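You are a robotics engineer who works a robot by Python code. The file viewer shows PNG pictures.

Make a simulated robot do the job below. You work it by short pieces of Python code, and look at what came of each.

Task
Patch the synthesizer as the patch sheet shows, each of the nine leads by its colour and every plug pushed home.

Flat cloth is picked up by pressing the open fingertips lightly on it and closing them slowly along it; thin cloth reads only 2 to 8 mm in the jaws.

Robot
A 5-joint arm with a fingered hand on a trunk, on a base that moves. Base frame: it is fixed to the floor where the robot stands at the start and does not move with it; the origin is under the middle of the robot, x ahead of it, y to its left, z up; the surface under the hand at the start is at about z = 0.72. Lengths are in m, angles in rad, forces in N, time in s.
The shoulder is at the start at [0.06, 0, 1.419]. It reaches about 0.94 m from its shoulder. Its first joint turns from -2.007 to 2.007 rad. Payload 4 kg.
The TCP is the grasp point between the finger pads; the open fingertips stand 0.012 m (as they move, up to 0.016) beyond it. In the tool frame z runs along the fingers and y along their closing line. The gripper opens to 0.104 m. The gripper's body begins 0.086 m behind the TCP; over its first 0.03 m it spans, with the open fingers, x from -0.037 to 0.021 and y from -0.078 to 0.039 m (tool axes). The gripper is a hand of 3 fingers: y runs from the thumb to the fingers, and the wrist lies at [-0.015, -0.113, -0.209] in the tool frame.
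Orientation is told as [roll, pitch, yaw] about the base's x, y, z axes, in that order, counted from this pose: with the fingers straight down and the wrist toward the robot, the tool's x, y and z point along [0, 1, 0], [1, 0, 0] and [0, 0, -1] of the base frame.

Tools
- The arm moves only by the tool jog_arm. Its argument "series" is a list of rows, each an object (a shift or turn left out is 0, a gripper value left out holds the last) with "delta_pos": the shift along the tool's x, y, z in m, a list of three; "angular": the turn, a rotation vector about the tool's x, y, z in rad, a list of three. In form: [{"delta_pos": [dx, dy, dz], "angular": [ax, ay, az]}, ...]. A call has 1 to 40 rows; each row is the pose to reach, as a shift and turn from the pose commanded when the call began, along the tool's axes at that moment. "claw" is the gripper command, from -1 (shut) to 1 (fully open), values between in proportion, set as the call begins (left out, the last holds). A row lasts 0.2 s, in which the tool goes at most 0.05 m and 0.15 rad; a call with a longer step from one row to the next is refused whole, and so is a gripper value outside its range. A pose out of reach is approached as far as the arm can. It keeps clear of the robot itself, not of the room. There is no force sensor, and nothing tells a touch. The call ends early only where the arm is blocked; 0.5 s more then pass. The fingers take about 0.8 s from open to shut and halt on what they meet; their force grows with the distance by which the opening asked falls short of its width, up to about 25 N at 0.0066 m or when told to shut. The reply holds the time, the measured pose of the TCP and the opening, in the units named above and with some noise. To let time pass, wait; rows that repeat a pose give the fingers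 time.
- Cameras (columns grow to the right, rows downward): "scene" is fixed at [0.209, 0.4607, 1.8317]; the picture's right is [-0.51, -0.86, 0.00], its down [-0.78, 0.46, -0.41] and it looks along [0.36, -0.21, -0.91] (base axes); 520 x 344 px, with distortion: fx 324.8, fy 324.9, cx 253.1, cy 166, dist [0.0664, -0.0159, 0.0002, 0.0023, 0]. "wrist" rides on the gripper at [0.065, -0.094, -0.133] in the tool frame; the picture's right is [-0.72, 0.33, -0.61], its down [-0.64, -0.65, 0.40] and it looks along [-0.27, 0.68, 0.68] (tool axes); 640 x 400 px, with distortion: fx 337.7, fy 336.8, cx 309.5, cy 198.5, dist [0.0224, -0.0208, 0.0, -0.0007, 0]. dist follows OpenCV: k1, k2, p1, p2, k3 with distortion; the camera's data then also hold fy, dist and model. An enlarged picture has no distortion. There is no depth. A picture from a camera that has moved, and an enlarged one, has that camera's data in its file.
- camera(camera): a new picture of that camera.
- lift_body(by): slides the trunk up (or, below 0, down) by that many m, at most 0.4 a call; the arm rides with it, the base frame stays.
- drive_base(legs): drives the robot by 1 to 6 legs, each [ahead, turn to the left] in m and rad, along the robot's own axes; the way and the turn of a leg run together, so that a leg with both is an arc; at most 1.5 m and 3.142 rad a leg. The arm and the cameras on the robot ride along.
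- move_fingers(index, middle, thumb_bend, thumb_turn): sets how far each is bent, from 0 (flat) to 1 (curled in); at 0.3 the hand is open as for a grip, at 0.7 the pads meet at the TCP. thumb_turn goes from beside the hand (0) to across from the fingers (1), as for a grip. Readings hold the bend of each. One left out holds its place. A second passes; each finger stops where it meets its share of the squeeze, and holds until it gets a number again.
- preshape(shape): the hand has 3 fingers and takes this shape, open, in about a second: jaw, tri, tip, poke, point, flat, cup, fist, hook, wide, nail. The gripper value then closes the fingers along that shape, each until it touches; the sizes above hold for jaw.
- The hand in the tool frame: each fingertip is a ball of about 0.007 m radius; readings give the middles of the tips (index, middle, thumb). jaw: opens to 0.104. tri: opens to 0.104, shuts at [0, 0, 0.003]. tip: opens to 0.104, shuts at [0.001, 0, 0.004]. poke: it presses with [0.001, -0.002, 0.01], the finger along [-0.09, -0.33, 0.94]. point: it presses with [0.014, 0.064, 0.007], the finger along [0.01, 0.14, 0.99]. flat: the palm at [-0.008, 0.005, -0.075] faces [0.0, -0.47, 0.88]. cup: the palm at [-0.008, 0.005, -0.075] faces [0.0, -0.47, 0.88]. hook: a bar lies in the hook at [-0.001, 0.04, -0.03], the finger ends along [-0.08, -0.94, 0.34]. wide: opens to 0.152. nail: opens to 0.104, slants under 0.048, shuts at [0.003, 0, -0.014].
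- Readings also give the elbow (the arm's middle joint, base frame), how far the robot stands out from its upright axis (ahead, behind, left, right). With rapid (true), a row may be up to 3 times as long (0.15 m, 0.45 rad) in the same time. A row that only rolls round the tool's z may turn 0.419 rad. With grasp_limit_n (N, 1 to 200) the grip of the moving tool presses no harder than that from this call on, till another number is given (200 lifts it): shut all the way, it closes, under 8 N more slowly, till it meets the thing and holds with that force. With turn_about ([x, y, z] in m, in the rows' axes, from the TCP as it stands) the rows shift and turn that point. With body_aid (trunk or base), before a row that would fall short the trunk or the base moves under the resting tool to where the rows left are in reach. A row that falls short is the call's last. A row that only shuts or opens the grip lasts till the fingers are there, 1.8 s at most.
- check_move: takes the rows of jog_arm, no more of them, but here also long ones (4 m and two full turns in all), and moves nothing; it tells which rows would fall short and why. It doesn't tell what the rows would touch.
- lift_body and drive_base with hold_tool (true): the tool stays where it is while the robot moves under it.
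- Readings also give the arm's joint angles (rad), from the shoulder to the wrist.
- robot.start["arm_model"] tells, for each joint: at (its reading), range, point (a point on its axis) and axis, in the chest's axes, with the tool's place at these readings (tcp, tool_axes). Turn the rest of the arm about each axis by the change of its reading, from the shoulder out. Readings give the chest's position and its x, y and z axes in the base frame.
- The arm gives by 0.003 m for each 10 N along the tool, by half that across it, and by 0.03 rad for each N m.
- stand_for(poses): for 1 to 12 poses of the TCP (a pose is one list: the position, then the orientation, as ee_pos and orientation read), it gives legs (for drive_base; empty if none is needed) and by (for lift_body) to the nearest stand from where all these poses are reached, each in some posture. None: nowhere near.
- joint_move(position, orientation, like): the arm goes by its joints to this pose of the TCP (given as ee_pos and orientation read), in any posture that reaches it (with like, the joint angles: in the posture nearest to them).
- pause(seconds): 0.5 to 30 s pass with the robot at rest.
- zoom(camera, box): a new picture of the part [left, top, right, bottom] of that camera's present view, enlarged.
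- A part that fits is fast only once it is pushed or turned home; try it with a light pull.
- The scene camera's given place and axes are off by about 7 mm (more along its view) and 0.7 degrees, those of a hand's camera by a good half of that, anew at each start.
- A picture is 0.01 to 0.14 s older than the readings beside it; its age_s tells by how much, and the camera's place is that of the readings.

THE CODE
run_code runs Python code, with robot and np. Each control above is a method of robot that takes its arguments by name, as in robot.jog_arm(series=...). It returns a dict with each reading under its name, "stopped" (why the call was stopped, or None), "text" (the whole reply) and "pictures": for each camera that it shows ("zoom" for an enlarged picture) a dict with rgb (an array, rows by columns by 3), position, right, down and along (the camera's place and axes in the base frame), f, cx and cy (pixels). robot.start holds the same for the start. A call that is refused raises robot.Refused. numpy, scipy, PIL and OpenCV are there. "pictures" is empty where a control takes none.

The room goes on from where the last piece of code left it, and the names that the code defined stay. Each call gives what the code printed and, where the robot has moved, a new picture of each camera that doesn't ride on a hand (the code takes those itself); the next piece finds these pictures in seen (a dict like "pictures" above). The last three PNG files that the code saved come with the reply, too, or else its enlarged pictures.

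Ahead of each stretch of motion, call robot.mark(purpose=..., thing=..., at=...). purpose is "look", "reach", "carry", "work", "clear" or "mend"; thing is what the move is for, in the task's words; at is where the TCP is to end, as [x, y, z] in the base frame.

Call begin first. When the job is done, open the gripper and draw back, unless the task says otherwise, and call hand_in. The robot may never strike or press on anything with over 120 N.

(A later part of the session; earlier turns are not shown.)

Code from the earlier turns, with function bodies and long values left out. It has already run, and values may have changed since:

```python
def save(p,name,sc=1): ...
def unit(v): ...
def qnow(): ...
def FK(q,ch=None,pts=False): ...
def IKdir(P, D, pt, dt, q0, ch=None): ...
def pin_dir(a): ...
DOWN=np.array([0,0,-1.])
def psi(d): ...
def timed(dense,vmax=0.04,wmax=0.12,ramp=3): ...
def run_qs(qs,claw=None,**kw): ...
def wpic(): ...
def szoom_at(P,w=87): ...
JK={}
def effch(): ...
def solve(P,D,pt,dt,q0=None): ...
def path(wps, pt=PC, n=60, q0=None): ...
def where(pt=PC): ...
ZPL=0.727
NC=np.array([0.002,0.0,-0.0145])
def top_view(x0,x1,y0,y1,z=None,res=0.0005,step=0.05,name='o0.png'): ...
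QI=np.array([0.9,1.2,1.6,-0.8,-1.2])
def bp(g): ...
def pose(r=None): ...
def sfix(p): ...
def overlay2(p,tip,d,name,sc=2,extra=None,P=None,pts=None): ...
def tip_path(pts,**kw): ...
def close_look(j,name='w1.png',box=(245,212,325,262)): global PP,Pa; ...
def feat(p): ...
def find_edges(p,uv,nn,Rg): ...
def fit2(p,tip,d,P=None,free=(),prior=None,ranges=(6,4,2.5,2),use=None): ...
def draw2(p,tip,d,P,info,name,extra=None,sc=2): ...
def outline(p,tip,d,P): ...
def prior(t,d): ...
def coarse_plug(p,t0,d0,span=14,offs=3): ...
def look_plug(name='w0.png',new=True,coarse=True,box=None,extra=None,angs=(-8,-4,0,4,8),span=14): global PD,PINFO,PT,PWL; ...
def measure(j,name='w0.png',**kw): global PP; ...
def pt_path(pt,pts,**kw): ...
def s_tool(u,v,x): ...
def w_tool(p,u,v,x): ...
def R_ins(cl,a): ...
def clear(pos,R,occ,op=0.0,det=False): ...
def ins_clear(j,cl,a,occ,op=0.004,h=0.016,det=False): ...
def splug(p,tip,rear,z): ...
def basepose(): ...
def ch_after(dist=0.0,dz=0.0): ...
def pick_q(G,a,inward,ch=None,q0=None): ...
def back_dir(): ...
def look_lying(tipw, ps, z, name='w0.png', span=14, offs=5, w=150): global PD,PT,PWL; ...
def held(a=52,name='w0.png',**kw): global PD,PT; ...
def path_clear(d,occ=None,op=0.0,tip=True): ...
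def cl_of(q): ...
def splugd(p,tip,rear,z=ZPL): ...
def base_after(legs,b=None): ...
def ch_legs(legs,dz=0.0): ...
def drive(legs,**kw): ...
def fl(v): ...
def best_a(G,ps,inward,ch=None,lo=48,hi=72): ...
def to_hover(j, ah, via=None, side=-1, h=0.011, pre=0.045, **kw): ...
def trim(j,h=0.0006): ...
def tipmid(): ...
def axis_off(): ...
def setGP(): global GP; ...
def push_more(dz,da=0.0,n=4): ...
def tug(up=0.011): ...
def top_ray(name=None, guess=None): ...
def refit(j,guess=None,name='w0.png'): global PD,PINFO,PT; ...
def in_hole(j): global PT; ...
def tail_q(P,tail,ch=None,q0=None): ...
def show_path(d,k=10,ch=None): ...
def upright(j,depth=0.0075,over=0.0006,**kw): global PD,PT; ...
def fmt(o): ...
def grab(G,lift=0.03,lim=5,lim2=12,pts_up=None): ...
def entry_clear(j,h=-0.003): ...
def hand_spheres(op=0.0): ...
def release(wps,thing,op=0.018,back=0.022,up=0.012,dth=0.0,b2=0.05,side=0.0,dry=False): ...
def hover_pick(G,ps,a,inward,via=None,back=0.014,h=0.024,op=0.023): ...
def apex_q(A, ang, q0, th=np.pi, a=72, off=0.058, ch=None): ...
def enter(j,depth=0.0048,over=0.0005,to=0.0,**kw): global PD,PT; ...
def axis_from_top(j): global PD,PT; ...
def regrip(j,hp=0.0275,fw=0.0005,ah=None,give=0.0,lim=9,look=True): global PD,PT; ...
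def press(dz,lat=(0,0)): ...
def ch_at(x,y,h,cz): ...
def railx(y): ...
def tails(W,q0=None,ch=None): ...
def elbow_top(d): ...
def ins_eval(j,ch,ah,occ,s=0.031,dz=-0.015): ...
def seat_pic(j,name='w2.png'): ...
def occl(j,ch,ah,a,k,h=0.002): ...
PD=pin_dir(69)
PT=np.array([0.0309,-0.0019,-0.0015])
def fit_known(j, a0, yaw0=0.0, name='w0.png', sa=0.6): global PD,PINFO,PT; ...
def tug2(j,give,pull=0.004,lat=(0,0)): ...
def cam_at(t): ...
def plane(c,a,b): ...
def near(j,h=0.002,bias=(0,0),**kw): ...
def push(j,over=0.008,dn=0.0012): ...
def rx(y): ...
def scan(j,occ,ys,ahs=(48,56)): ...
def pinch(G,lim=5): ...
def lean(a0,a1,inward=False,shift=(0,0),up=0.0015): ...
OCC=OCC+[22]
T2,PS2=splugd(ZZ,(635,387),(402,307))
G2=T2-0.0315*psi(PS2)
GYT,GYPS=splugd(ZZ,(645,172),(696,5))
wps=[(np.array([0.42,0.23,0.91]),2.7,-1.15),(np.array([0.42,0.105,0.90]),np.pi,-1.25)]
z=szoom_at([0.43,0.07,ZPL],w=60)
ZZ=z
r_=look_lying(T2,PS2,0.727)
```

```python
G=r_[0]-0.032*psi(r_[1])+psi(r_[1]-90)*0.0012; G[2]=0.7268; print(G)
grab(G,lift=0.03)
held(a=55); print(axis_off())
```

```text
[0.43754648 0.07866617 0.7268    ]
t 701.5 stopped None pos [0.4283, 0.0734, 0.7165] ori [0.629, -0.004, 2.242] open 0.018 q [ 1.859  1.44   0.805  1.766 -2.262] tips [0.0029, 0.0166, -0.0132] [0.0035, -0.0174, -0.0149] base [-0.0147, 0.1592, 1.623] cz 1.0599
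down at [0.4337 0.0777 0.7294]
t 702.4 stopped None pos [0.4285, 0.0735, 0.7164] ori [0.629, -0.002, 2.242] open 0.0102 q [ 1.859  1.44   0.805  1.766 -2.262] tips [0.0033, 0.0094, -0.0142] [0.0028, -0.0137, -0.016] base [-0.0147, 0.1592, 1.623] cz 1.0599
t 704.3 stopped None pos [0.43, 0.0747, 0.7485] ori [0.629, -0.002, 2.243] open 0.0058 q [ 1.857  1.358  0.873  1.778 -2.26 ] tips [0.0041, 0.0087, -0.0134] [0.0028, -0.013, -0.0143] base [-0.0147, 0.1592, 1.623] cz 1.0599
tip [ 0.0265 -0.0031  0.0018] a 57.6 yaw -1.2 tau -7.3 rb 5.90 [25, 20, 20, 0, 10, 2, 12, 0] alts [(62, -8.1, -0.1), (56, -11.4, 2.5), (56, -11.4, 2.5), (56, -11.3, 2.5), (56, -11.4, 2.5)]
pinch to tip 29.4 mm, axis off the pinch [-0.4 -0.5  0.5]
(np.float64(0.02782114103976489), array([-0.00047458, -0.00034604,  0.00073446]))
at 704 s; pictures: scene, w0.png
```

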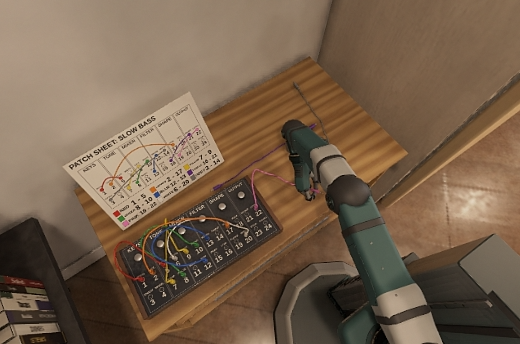

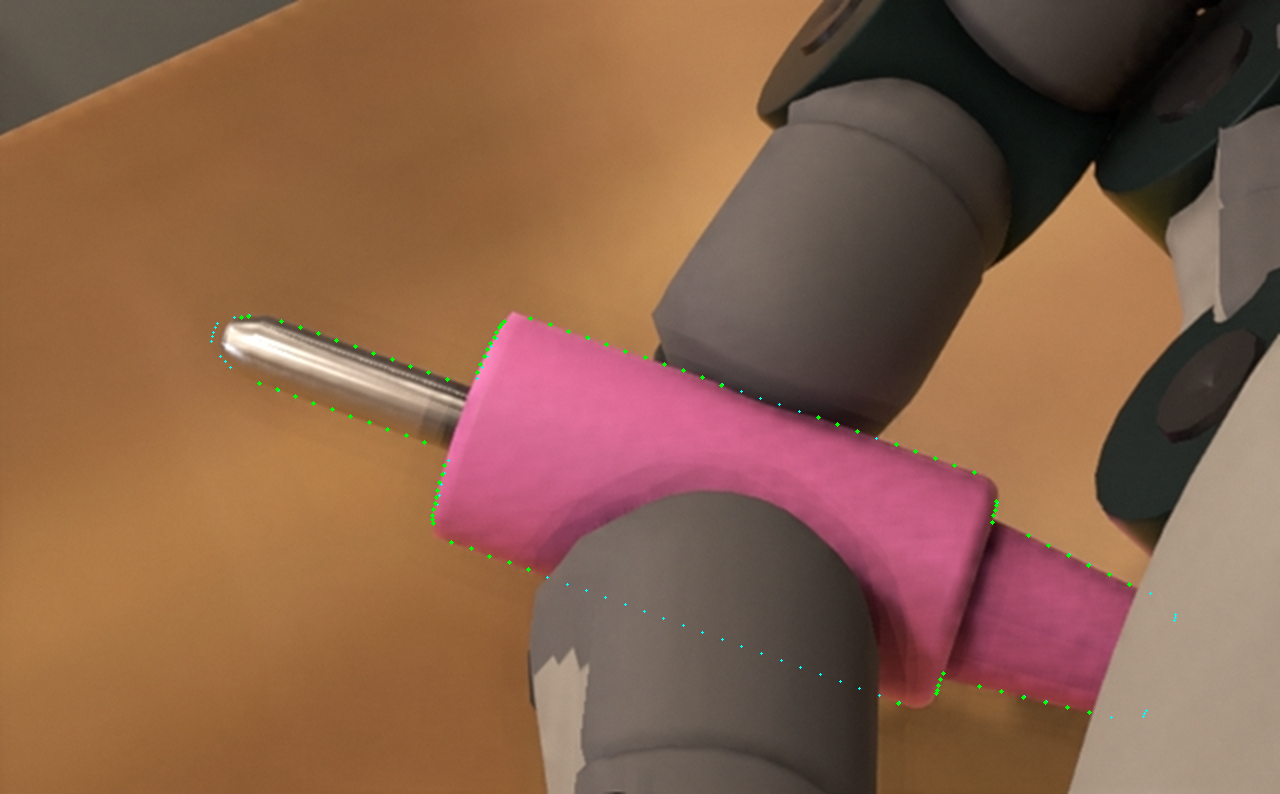

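```python
import inspect
names=[k for k,v in globals().items() if callable(v) and getattr(v,'__module__',None) in ('__main__',None) and not k.startswith('_') and inspect.isfunction(v)]
print(names)
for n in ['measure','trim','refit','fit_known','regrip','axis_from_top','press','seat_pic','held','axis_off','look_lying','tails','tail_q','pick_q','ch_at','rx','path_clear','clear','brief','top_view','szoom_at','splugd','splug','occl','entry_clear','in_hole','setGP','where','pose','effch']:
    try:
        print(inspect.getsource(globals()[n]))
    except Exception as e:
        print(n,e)
im=top_view(0.34,0.92,-0.34,0.76,res=0.0009)
```

```text
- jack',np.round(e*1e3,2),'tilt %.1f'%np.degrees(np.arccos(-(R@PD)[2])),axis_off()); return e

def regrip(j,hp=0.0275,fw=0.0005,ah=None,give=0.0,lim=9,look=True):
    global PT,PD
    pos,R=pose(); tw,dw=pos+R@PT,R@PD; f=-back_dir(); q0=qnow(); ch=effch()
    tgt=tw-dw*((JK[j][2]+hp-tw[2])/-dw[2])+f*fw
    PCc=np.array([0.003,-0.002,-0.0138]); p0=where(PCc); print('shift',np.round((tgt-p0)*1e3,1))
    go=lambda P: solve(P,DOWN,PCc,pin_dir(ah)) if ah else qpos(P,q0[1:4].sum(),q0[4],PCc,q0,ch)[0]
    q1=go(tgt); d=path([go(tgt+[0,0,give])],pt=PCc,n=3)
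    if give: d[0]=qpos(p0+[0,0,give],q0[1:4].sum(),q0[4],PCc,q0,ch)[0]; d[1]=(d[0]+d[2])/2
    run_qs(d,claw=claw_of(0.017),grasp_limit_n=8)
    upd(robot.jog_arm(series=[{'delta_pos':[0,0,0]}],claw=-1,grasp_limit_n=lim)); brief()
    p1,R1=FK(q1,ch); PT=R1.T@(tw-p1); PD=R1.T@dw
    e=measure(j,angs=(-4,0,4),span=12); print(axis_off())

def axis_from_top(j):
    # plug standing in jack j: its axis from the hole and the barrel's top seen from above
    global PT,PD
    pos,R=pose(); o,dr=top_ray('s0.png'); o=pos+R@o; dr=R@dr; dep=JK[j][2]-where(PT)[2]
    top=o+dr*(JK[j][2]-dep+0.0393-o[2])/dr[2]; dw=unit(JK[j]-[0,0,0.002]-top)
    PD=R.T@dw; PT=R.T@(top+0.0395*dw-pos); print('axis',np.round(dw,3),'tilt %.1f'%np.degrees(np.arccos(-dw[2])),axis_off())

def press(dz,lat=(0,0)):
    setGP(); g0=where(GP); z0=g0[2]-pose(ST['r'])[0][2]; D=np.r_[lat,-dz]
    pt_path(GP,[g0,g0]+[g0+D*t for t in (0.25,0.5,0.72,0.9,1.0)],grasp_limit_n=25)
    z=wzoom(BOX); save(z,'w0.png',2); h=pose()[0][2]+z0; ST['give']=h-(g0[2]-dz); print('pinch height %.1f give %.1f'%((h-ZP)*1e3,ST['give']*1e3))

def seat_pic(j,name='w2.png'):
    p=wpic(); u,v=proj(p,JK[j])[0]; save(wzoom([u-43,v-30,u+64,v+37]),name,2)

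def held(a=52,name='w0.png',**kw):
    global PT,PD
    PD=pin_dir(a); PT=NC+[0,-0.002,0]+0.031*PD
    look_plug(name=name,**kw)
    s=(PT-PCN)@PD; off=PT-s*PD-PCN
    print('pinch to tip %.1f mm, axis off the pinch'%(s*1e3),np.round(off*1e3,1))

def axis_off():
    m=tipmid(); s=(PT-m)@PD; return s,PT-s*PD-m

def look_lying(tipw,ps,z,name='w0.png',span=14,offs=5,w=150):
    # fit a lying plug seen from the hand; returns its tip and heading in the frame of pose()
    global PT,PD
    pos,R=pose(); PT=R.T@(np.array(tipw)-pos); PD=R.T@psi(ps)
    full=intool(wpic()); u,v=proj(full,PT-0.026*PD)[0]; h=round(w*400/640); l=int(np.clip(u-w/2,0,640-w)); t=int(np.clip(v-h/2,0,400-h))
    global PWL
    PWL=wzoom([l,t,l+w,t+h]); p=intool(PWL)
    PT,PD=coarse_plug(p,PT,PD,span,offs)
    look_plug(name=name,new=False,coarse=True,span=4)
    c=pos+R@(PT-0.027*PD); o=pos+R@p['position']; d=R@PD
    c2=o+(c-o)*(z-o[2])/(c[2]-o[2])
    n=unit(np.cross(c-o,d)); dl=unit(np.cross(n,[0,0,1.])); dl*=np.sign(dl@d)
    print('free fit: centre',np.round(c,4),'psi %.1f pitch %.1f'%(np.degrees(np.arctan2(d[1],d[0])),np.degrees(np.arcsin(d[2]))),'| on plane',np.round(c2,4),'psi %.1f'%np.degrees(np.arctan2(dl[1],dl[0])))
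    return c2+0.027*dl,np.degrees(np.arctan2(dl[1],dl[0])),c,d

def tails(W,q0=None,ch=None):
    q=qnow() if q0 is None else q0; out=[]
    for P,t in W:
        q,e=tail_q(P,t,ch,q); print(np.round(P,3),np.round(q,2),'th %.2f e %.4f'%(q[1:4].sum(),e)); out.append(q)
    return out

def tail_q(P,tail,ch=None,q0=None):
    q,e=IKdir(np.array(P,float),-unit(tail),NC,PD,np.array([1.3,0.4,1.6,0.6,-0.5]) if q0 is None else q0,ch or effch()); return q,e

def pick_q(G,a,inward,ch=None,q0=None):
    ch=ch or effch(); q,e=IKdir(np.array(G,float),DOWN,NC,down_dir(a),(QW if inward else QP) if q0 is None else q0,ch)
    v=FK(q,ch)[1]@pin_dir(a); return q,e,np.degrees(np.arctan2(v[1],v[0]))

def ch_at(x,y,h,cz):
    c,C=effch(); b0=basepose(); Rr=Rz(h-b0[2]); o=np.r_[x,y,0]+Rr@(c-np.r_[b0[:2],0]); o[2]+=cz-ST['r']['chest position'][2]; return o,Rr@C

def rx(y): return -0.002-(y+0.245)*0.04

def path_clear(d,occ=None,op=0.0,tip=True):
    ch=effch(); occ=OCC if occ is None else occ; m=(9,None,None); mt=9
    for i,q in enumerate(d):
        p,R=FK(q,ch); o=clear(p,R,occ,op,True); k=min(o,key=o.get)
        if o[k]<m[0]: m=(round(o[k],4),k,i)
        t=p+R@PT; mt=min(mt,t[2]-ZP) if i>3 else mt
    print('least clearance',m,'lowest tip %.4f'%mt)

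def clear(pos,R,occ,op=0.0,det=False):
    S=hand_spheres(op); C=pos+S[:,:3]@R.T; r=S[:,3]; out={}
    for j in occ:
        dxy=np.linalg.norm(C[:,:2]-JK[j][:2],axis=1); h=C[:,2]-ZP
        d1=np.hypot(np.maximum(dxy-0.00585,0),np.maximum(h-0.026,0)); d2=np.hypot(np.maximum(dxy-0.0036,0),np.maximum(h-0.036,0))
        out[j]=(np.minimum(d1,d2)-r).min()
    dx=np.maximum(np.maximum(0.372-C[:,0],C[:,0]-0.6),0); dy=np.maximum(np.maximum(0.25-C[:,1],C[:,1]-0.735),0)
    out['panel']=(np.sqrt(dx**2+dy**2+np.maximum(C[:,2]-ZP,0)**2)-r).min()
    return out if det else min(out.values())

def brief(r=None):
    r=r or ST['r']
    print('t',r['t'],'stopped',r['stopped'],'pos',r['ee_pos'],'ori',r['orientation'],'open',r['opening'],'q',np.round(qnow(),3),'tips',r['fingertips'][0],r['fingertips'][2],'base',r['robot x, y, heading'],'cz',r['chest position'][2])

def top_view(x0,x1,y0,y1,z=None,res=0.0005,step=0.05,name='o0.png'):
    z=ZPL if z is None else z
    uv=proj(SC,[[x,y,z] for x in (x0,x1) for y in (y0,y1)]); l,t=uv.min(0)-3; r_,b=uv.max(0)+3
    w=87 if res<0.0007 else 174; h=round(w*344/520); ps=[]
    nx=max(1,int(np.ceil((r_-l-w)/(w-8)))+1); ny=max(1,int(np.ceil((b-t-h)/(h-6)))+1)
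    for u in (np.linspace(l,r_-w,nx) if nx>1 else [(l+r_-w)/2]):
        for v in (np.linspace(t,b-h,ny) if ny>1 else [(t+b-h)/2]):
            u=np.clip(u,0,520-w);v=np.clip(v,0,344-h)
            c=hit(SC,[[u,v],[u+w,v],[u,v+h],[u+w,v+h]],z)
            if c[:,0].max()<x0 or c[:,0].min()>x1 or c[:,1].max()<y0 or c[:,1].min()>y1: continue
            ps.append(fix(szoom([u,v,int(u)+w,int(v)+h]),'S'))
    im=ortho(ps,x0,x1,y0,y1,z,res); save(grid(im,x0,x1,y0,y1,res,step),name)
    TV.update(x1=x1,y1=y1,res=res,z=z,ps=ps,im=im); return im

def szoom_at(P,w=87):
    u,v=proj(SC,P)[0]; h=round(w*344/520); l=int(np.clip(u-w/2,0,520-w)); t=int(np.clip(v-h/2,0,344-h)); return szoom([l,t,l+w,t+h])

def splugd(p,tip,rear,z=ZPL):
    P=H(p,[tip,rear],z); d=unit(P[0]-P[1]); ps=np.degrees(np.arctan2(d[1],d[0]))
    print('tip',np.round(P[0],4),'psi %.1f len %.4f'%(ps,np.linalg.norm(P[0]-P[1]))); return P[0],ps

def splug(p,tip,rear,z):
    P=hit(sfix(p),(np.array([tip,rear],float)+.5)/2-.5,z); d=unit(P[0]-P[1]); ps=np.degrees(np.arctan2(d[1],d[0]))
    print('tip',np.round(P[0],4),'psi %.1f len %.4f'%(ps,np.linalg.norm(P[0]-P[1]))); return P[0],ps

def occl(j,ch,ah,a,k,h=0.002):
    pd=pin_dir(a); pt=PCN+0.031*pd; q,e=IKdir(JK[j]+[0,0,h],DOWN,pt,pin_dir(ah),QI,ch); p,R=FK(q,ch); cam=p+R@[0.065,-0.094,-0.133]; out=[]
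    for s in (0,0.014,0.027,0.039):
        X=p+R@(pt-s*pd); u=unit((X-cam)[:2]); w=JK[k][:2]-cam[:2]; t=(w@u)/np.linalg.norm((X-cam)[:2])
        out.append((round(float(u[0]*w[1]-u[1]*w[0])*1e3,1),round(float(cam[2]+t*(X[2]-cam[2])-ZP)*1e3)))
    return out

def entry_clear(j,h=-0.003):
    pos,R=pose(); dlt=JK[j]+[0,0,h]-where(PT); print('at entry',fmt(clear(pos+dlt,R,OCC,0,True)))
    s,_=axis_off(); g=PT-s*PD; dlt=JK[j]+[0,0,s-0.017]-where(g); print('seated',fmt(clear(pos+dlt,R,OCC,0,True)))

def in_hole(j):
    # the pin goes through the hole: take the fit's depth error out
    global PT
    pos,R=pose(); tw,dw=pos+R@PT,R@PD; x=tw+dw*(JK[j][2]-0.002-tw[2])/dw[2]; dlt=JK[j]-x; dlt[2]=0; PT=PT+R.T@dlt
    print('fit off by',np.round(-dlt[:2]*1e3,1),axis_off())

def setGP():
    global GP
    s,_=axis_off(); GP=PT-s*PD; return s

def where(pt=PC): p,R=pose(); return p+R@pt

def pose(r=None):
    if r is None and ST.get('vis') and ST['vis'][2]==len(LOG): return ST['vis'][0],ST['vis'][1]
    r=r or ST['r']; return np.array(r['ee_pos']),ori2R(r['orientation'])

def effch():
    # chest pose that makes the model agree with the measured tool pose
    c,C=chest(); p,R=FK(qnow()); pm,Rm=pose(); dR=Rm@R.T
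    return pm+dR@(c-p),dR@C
at 704 s; pictures: o0.png
```

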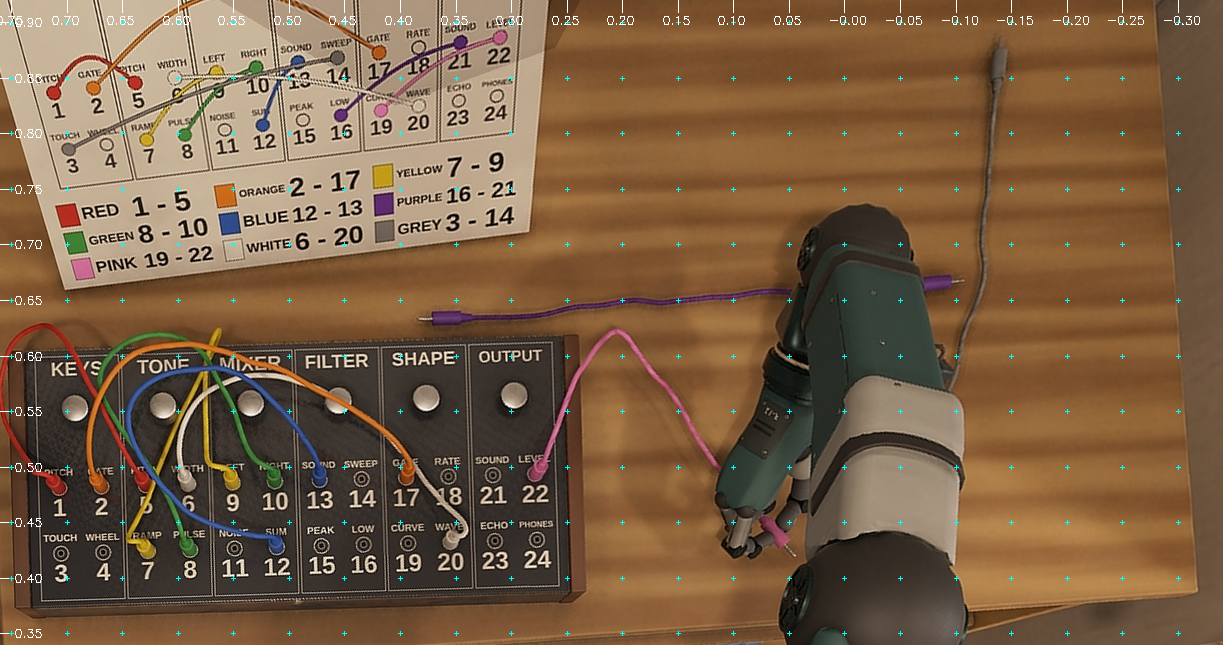

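```python
scan(19,OCC,[0.16,0.22,0.26,0.30,0.34,0.4],ahs=(50,56))
print(qnow(),qnow()[1:4].sum(),where(NC),where(PT),axis_off())
print(JK[19],JK[22],JK[20],JK[17])
```

```text
jack 19 occ+ []
   0.16  | ah50 e0.000 q0 1.20 q2 2.39 cl 69 {20: 5.7} | ah56 e0.000 q0 1.19 q2 2.40 cl 72 {20: 4.8}
   0.22  | ah50 e0.000 q0 1.32 q2 2.44 cl 62 {20: 9.2} | ah56 e0.000 q0 1.32 q2 2.45 cl 65 {20: 8.4}
   0.26  | ah50 e0.000 q0 1.41 q2 2.46 cl 58 {20: 11.5} | ah56 e0.000 q0 1.40 q2 2.47 cl 60 {20: 10.7}
   0.3  | ah50 e0.000 q0 1.49 q2 2.47 cl 52 {20: 13.5} | ah56 e0.000 q0 1.49 q2 2.48 cl 55 {20: 12.8}
   0.34  | ah50 e0.000 q0 1.58 q2 2.47 cl 47 {20: 15.5} | ah56 e0.000 q0 1.58 q2 2.48 cl 50 {20: 14.8}
   0.4  | ah50 e0.000 q0 1.72 q2 2.45 cl 40 {20: 17.8} | ah56 e0.000 q0 1.71 q2 2.46 cl 42 {20: 17.3}
[ 1.857  1.358  0.873  1.778 -2.26 ] 4.009 [0.43542566 0.07898502 0.76140158] [0.41436783 0.05829252 0.76261684] (np.float64(0.02782114103976489), array([-0.00047458, -0.00034604,  0.00073446]))
[0.42014821 0.39653871 0.7818    ] [0.47939927 0.28820949 0.7818    ] [0.42120516 0.36057091 0.7818    ] [0.47619953 0.39815241 0.7818    ]
at 704 s; pictures: none, as the robot has not moved
```

```python
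for zz,ro in ((0.96,-1.2),(0.94,-1.2),(0.92,-1.1)):
    try:
        d=path([(np.array([0.44,0.10,0.84]),3.75,-2.15),(np.array([0.44,0.16,zz]),np.pi,ro)],pt=NC)
        ch=effch()
        for q in d[::12].tolist()+[d[-1].tolist()]:
            q=np.array(q); p,R=FK(q,ch); print(np.round(q,2),np.round(p+R@NC,3),'tail',np.round(-R@PD,2))
    except Exception as e: print(zz,e)
ch=ch_at(rx(0.30),0.30,1.615,1.06)
q,e=IKdir(JK[19]+[0,0,0.011],DOWN,PT,pin_dir(53),QI,ch); print(q,q[1:4].sum())
```

```text
[ 1.86  1.36  0.87  1.78 -2.26] [0.435 0.079 0.761] tail [ 0.77  0.64 -0.06]
[ 1.82  1.06  1.2   1.56 -2.19] [0.44  0.094 0.823] tail [0.78 0.62 0.02]
[ 1.79  0.85  1.41  1.38 -2.05] [0.44  0.111 0.868] tail [0.82 0.56 0.09]
[ 1.76  0.67  1.55  1.23 -1.84] [0.44  0.127 0.908] tail [0.88 0.43 0.17]
[ 1.73  0.53  1.66  1.09 -1.54] [0.44  0.144 0.94 ] tail [0.93 0.21 0.29]
[ 1.71  0.43  1.75  0.96 -1.2 ] [0.44 0.16 0.96] tail [ 0.91 -0.07  0.41]
[ 1.86  1.36  0.87  1.78 -2.26] [0.435 0.079 0.761] tail [ 0.77  0.64 -0.06]
[ 1.82  1.06  1.19  1.56 -2.19] [0.439 0.094 0.822] tail [0.78 0.62 0.02]
[ 1.79  0.86  1.4   1.38 -2.06] [0.44  0.11  0.864] tail [0.82 0.57 0.09]
[ 1.76  0.69  1.55  1.22 -1.84] [0.44  0.126 0.9  ] tail [0.88 0.44 0.17]
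[ 1.73  0.55  1.67  1.07 -1.54] [0.44  0.144 0.927] tail [0.94 0.21 0.28]
[ 1.71  0.46  1.77  0.92 -1.2 ] [0.44 0.16 0.94] tail [ 0.91 -0.07  0.41]
[ 1.86  1.36  0.87  1.78 -2.26] [0.435 0.079 0.761] tail [ 0.77  0.64 -0.06]
[ 1.82  1.06  1.2   1.56 -2.19] [0.44  0.094 0.825] tail [0.78 0.62 0.02]
[ 1.79  0.86  1.4   1.37 -2.05] [0.44  0.111 0.862] tail [0.82 0.56 0.09]
[ 1.76  0.7   1.56  1.2  -1.81] [0.44  0.127 0.892] tail [0.9  0.41 0.17]
[ 1.73  0.58  1.67  1.04 -1.48] [0.44  0.144 0.913] tail [0.95 0.16 0.28]
[ 1.72  0.49  1.78  0.87 -1.1 ] [0.44 0.16 0.92] tail [ 0.9  -0.17  0.41]
[ 1.49301096  0.65897507  2.50203927 -1.09063192 -1.14901301] 2.0703824183174957
at 704 s; pictures: none, as the robot has not moved
```

```python
robot.mark(purpose='carry',thing='pink lead, second plug, to jack 19',at=fl(JK[19]+[0,0,0.045]))
d=path([(np.array([0.44,0.10,0.84]),3.75,-2.15),(np.array([0.44,0.16,0.95]),np.pi,-1.2)],pt=NC)
run_qs(timed(d),grasp_limit_n=12)
drive([[0.14,0.0]])
held(a=57)
print(where(NC))
qh=solve(JK[19]+[-0.001,-0.005,0.011],DOWN,PT,pin_dir(54),QI); print(qh,qh[1:4].sum(), FK(qh,effch())[0])
```

```text
t 707.6 stopped None pos [0.4384, 0.15, 0.9365] ori [0.002, 0.647, 1.114] open 0.006 q [ 1.714  0.442  1.759  0.942 -1.203] tips [0.0027, 0.0089, -0.0133] [0.0028, -0.013, -0.0143] base [-0.0147, 0.1592, 1.623] cz 1.0599
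t 709.3 stopped None pos [0.4306, 0.2948, 0.9375] ori [0.001, 0.646, 1.114] open 0.006 q [ 1.714  0.442  1.759  0.942 -1.201] tips [0.0027, 0.0089, -0.0133] [0.0028, -0.013, -0.0143] base [-0.0221, 0.3041, 1.628] cz 1.0612
tip [ 0.0272 -0.003   0.0004] a 60.6 yaw -0.5 tau -5.6 rb 5.90 [27, 18, 20, 0, 9, 7, 11, 0] alts [(65, -6.8, 0.1), (65, -7.4, 0.2), (64, -5.7, 0.1), (64, -5.8, 0.0), (62, -2.8, -0.0)]
pinch to tip 29.3 mm, axis off the pinch [-0.3 -0.7  0.5]
[0.43266873 0.30351081 0.94907981]
[ 1.52110313  0.66027042  2.51223957 -1.11248144 -1.15854099] 2.060028545812078 [0.4334536  0.38450293 0.81505092]
at 710 s; pictures: scene, w0.png
```

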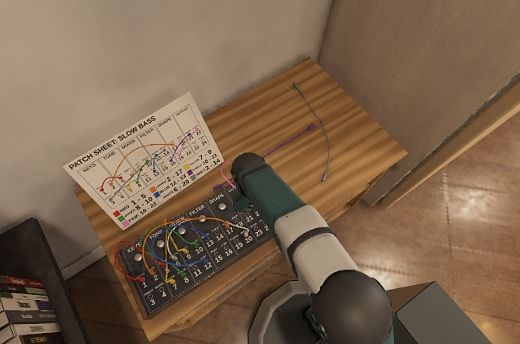

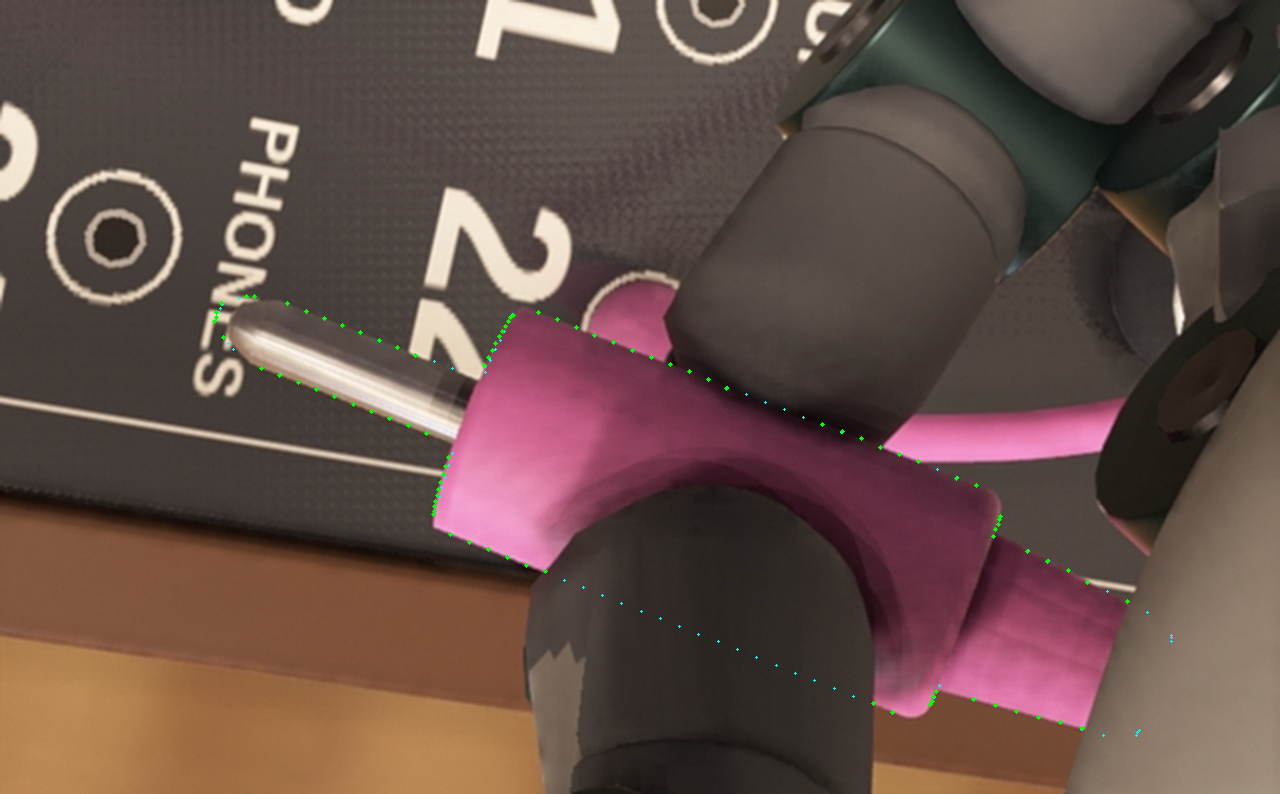

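```python
e=to_hover(19,57,via=[(np.array([0.425,0.385,0.90]),2.42,-1.2)],side=0.3)
```

```text
least clearance (np.float64(0.0168), 20, 59) lowest tip 0.0110
cl 55.2
t 712.8 stopped None pos [0.4321, 0.3914, 0.8162] ori [-0.998, 0.002, 0.964] open 0.0052 q [ 1.501  0.691  2.52  -1.19  -1.201] tips [0.0045, 0.0084, -0.0145] [0.0028, -0.013, -0.0143] base [-0.0221, 0.304, 1.628] cz 1.0612
panel: n 195 in 195 med 0.09 dx [ 3.   1.   0.7 -1.8  2.2 -1.2] sd [0.06 0.02 0.02 0.23 0.33 0.48]
tip [ 0.0269 -0.003   0.0017] a 60.8 yaw -1.2 tau -5.1 rb 5.88 [26, 20, 20, 0, 9, 9, 11, 0] alts [(63, -5.3, 0.0), (63, -5.2, -0.0), (63, -5.2, -0.0), (63, -5.3, -0.0), (53, 3.4, -4.5)]
tip - jack [ 0.9   0.7  11.53] axis [-0.067  0.017 -0.998] tilt 4.0
at 713 s; pictures: scene, w0.png
```

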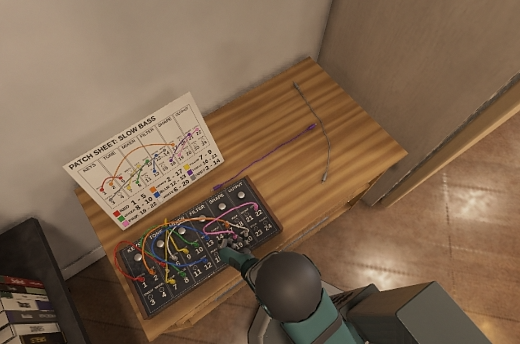

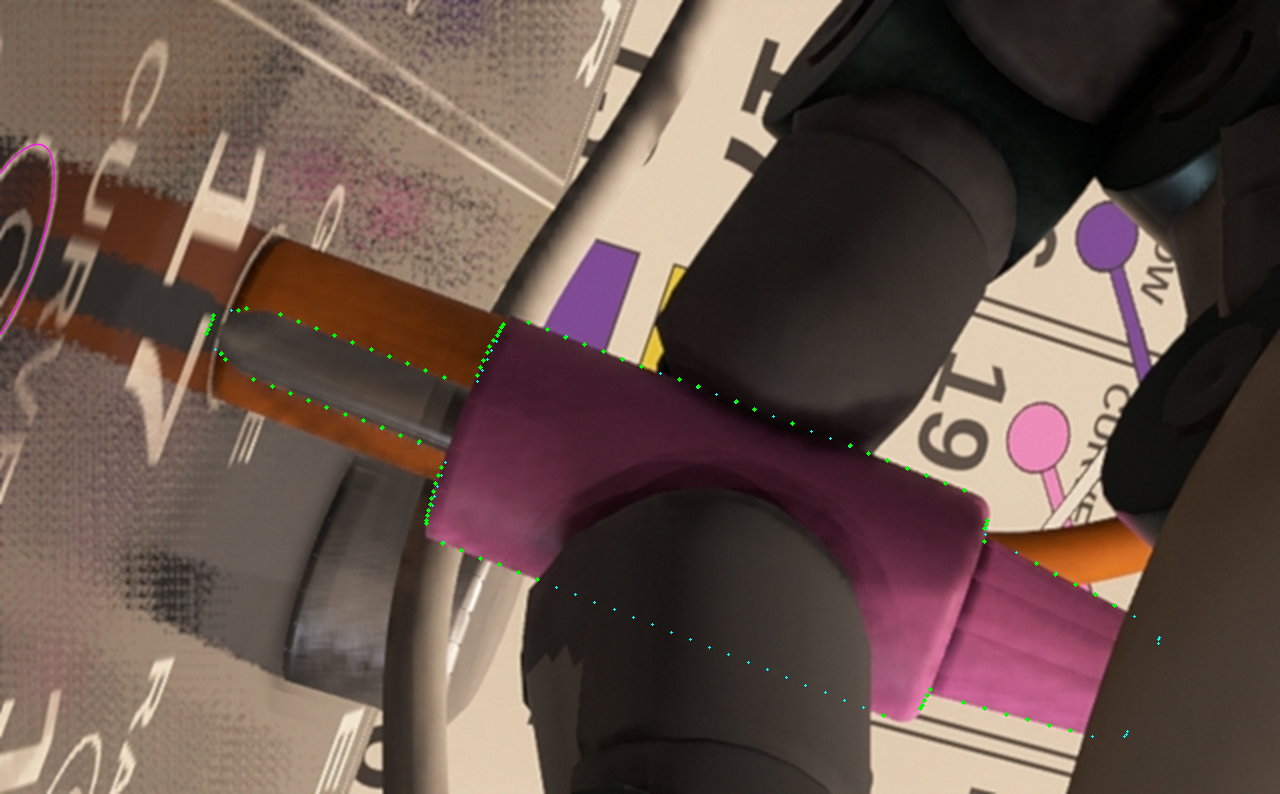

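```python
e=near(19)
try:
    refit(19)
except Exception as ex: print('refit',ex)
```

```text
t 713.8 stopped None pos [0.4307, 0.3911, 0.8062] ori [-0.998, 0.004, 0.964] open 0.0052 q [ 1.503  0.728  2.513 -1.218 -1.203] tips [0.0045, 0.0084, -0.0145] [0.0032, -0.0119, -0.0147] base [-0.0221, 0.304, 1.628] cz 1.0612
panel: n 118 in 118 med 0.08 dx [ 2.8  0.5  1.2 -1.6  1.3 -3. ] sd [0.08 0.02 0.02 0.32 0.44 0.76]
tip [ 0.0267 -0.0025  0.0023] a 59.8 yaw -0.6 tau -6.3 rb 5.91 [26, 18, 19, 0, 10, 10, 10, 0] alts [(58, -6.4, 0.0), (58, -6.3, 0.0), (58, -6.3, 0.0), (58, -4.7, -1.1), (47, 2.6, -5.3)]
tip - jack [-0.34 -0.19  1.94] axis [-0.047  0.014 -0.999] tilt 2.8
(np.float64(0.028224994518141762), array([-0.0015618 , -0.00044229,  0.00267301]))
top shift mm [ 0. -0.] score 6.0
tip [ 0.0272 -0.0031  0.0015] a 61.2 yaw -1.6 tau -4.7 rb 5.89 [26, 18, 20, 0, 10, 6, 11, 0] [(58, -4.7), (58, -6.4), (58, -6.3), (48, 4.1), (41, -12.7)]
tip - jack [-1.47 -0.19  1.95] tilt 4.5 (np.float64(0.028218584636656233), array([-0.00139327, -0.00060133,  0.00249829]))
at 714 s; pictures: scene, s0.png, w0.png
```

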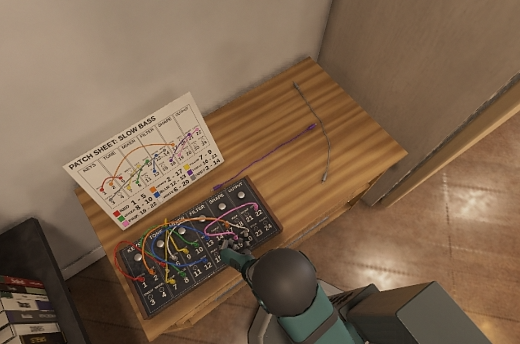

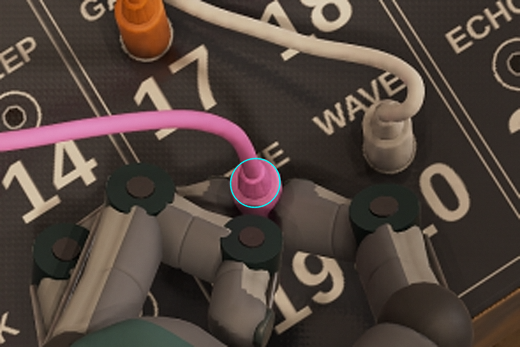

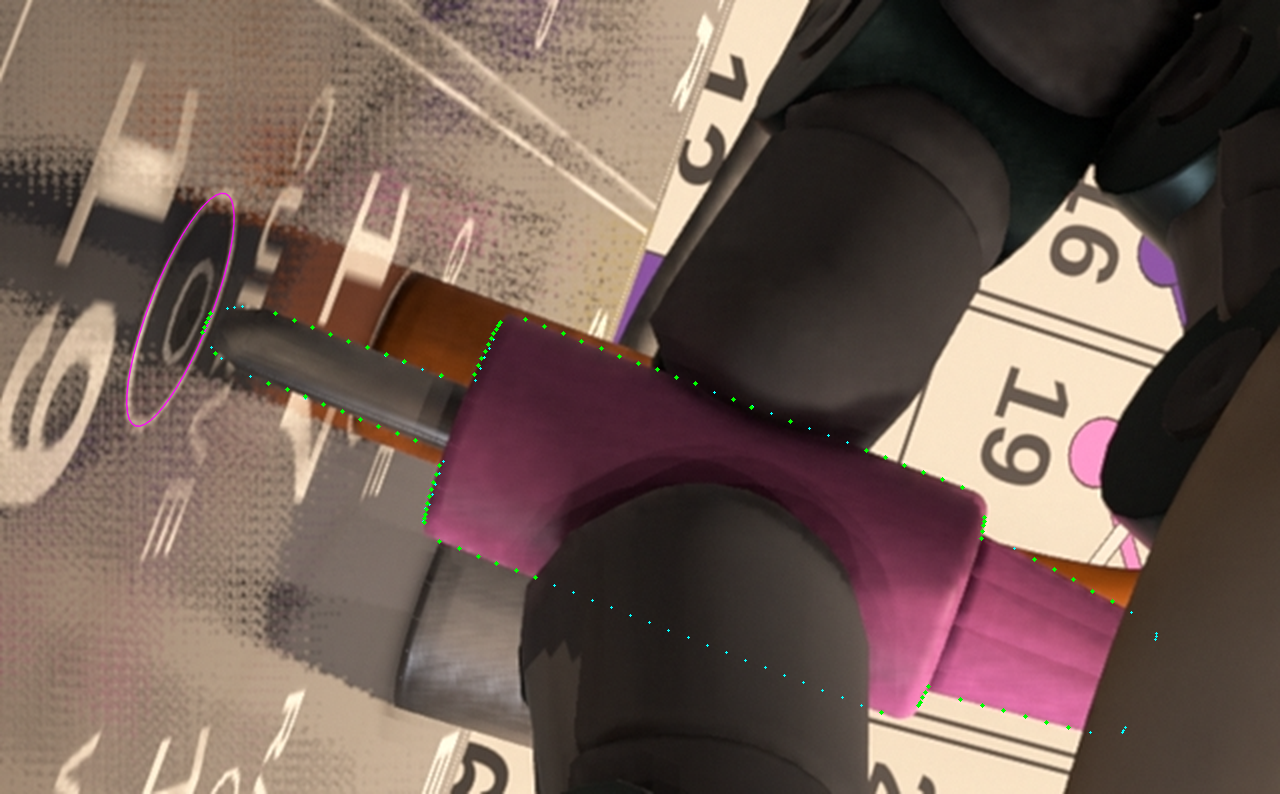

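```python
PT=(PT+np.array([0.0267,-0.0025,0.0023]))/2; PD=unit(PD+unit(pin_dir(59.8)+[0,-0.01,0]))
entry_clear(19)
robot.mark(purpose='work',thing='pink plug into jack 19',at=fl(JK[19]+[0.01,-0.005,0.008]))
e=enter(19,depth=0.0052)
```

```text
at entry {20: 13.5, 'panel': 18.1}
seated {20: 14.7, 'panel': 4.2}
t 714.9 stopped None pos [0.4298, 0.3917, 0.7995] ori [-0.997, 0.002, 0.967] open 0.0044 q [ 1.501  0.752  2.503 -1.232 -1.201] tips [0.0039, 0.0079, -0.0118] [0.0015, -0.0126, -0.0159] base [-0.0221, 0.304, 1.628] cz 1.0612
panel: n 56 in 56 med 0.08 dx [ 2.8  0.8  1.4 -2.6  0.8 -2.8] sd [0.13 0.03 0.03 0.45 0.63 1.02]
tip [ 0.0265 -0.0038  0.0013] a 61.6 yaw -2.9 tau -3.3 rb 5.94 [25, 13, 17, 0, 10, 1, 11, 0] alts [(47, -3.7, 0.1), (47, -4.0, 0.3), (47, -6.6, 0.5), (46, -3.8, 0.2), (46, -3.8, 0.1)]
tip - jack [-1.42  0.12 -3.73] axis [-0.096  0.001 -0.995] tilt 5.5
pinch-jack [ 1.1  0.3 23.7] (np.float64(0.028144210875001876), array([-9.50240880e-04, -6.30294083e-05,  1.75192103e-03]))
at 715 s; pictures: scene, w0.png
```

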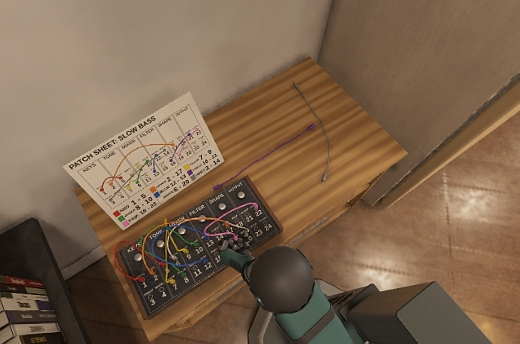

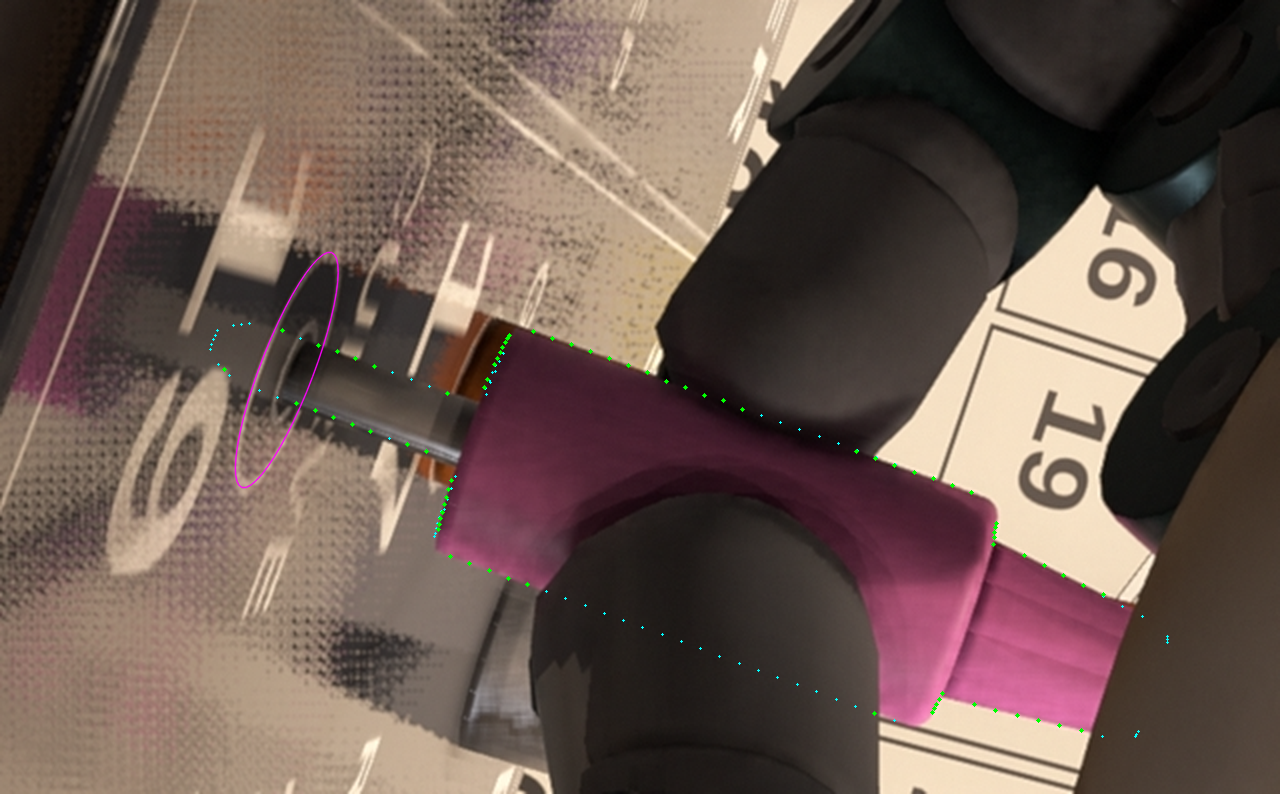

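```python
push(19,over=0.009)
print(fmt(clear(*pose(),OCC,0,True)))
```

```text
fit off by [-1.2  0.1] (np.float64(0.028024552950307167), array([-0.00144121,  0.00054678,  0.0027255 ]))
t 716.6 stopped None pos [0.4291, 0.3928, 0.7851] ori [-0.998, 0.0, 0.966] open 0.0047 q [ 1.501  0.815  2.482 -1.278 -1.201] tips [0.0033, 0.0089, -0.0123] [0.0015, -0.0126, -0.0159] base [-0.0221, 0.304, 1.628] cz 1.0618
pinch height 9.8 give 4.7
{20: 16.4, 'panel': 0.8}
at 717 s; pictures: scene, w2.png
```

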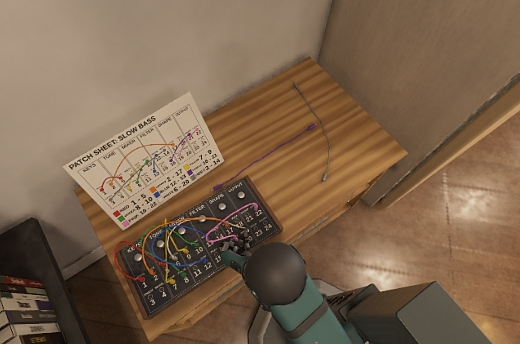

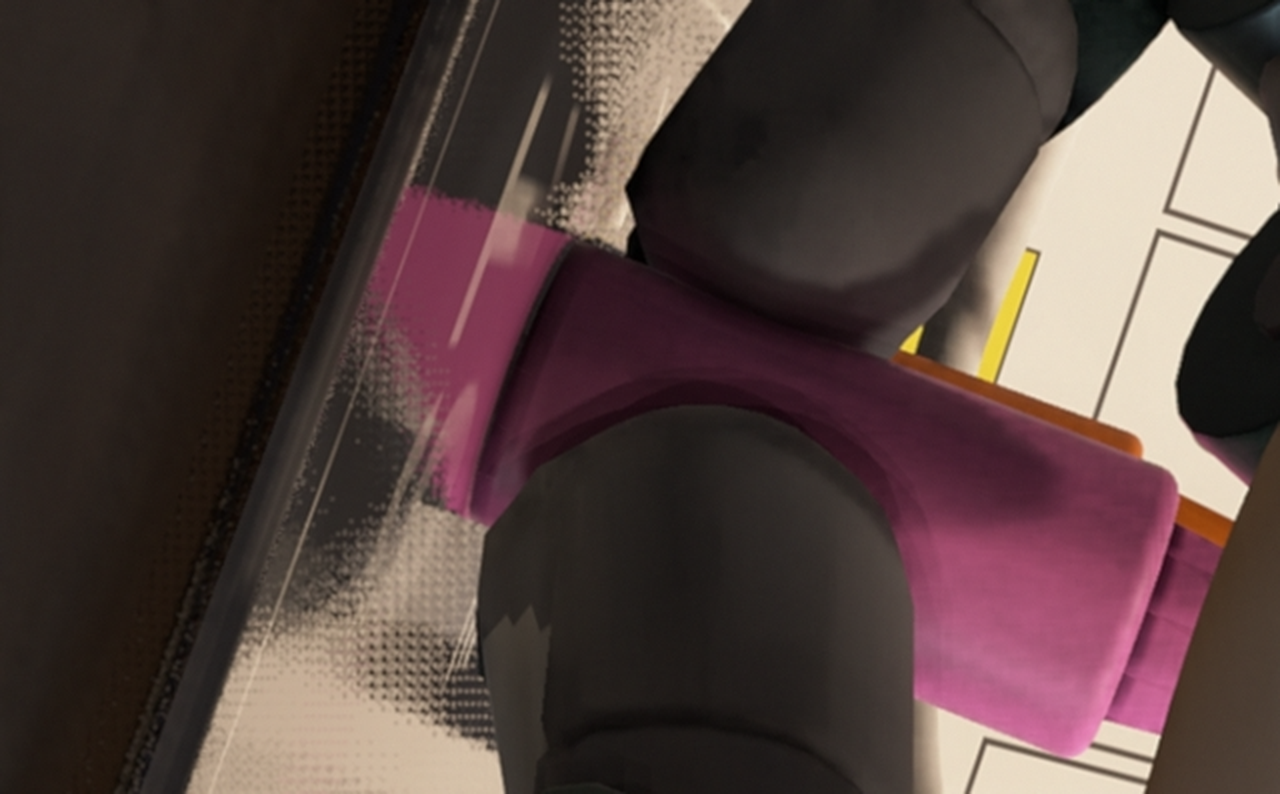

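```python
tug2(19,0.0047)
z=szoom_at(JK[19]+[0.06,0,0.03],w=87); save(z,'s1.png',2)
```

```text
t 717.8 stopped None pos [0.4278, 0.3913, 0.7888] ori [-0.996, 0.002, 0.966] open 0.0052 q [ 1.503  0.798  2.492 -1.267 -1.203] tips [0.0039, 0.0102, -0.0135] [0.004, -0.0119, -0.0152] base [-0.0221, 0.304, 1.628] cz 1.0617
rose 3.7 mm
at 718 s; pictures: scene, w2.png, s1.png
```

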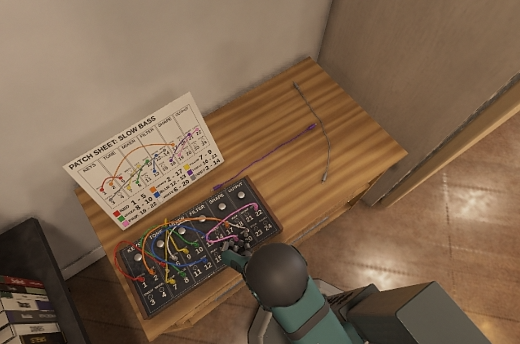

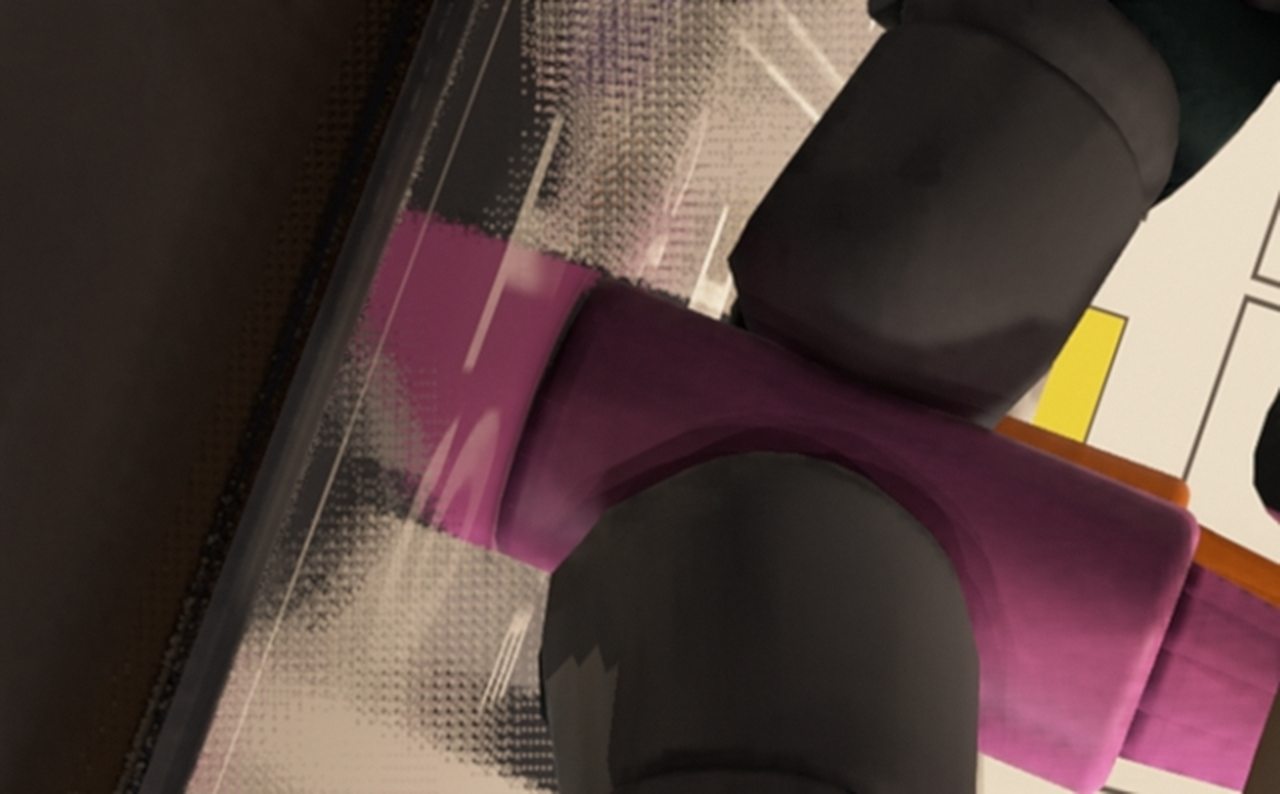

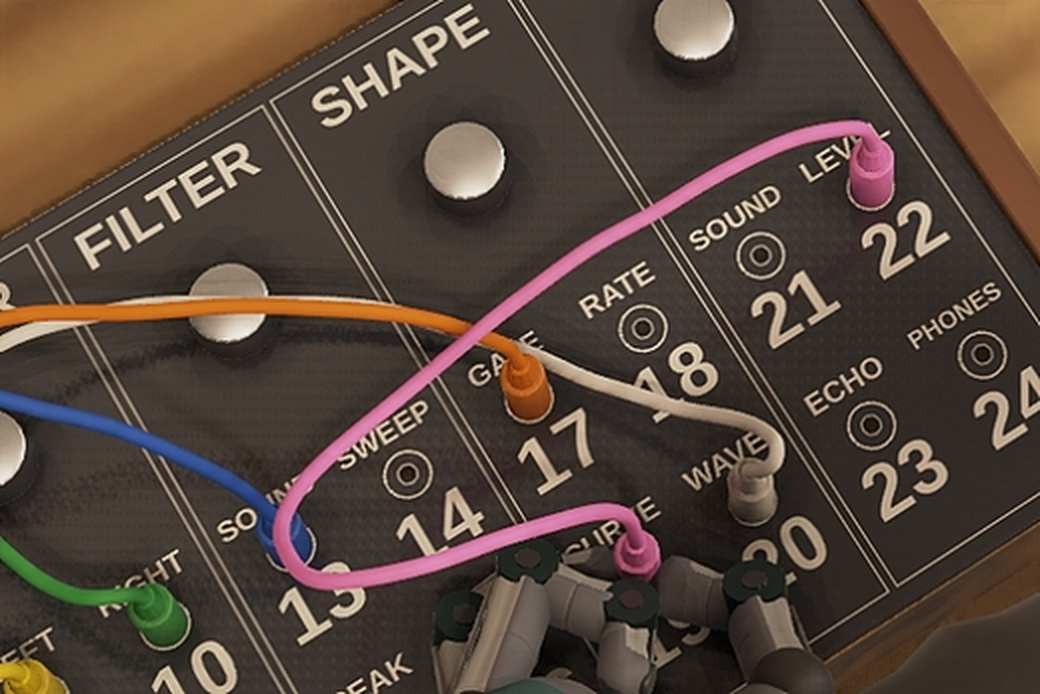

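```python
OCC+=[19]
p=wpic(); save(p,'w1.png',2)
release([(np.array([0.385,0.37,0.92]),2.75,-1.2),(np.array([0.40,0.33,1.0]),np.pi,-1.0)],'pink lead',dry=True)
```

```text
Traceback (most recent call last):
  File "code288", line 3, in <module>
    release([(np.array([0.385,0.37,0.92]),2.75,-1.2),(np.array([0.40,0.33,1.0]),np.pi,-1.0)],'pink lead',dry=True)
    ~~~~~~~^^^^^^^^^^^^^^^^^^^^^^^^^^^^^^^^^^^^^^^^^^^^^^^^^^^^^^^^^^^^^^^^^^^^^^^^^^^^^^^^^^^^^^^^^^^^^^^^^^^^^^^
  File "code147", line 18, in release
    d=path([(p0+b*back+sd+[0,0,up],th0+dth,ro0+dth*0.6),(p0+b*b2+sd+[0,0,0.06],th0+0.2+2.5*dth,ro0-0.03+1.5*dth)]+wps,pt=NC,n=90)
  File "code17", line 48, in path
    if e>1e-3 or (q<LO).any() or (q>HI).any(): raise RuntimeError('path %.4f %s %s'%(e,np.round(x,3),np.round(q,3)))
                                               ^^^^^^^^^^^^^^^^^^^^^^^^^^^^^^^^^^^^^^^^^^^^^^^^^^^^^^^^^^^^^^^^^^^^^
RuntimeError: path 0.0015 [ 0.395  0.414  0.811  2.027 -1.204] [ 1.462  0.738  2.566 -1.277 -1.204]
at 718 s; pictures: w1.png
```

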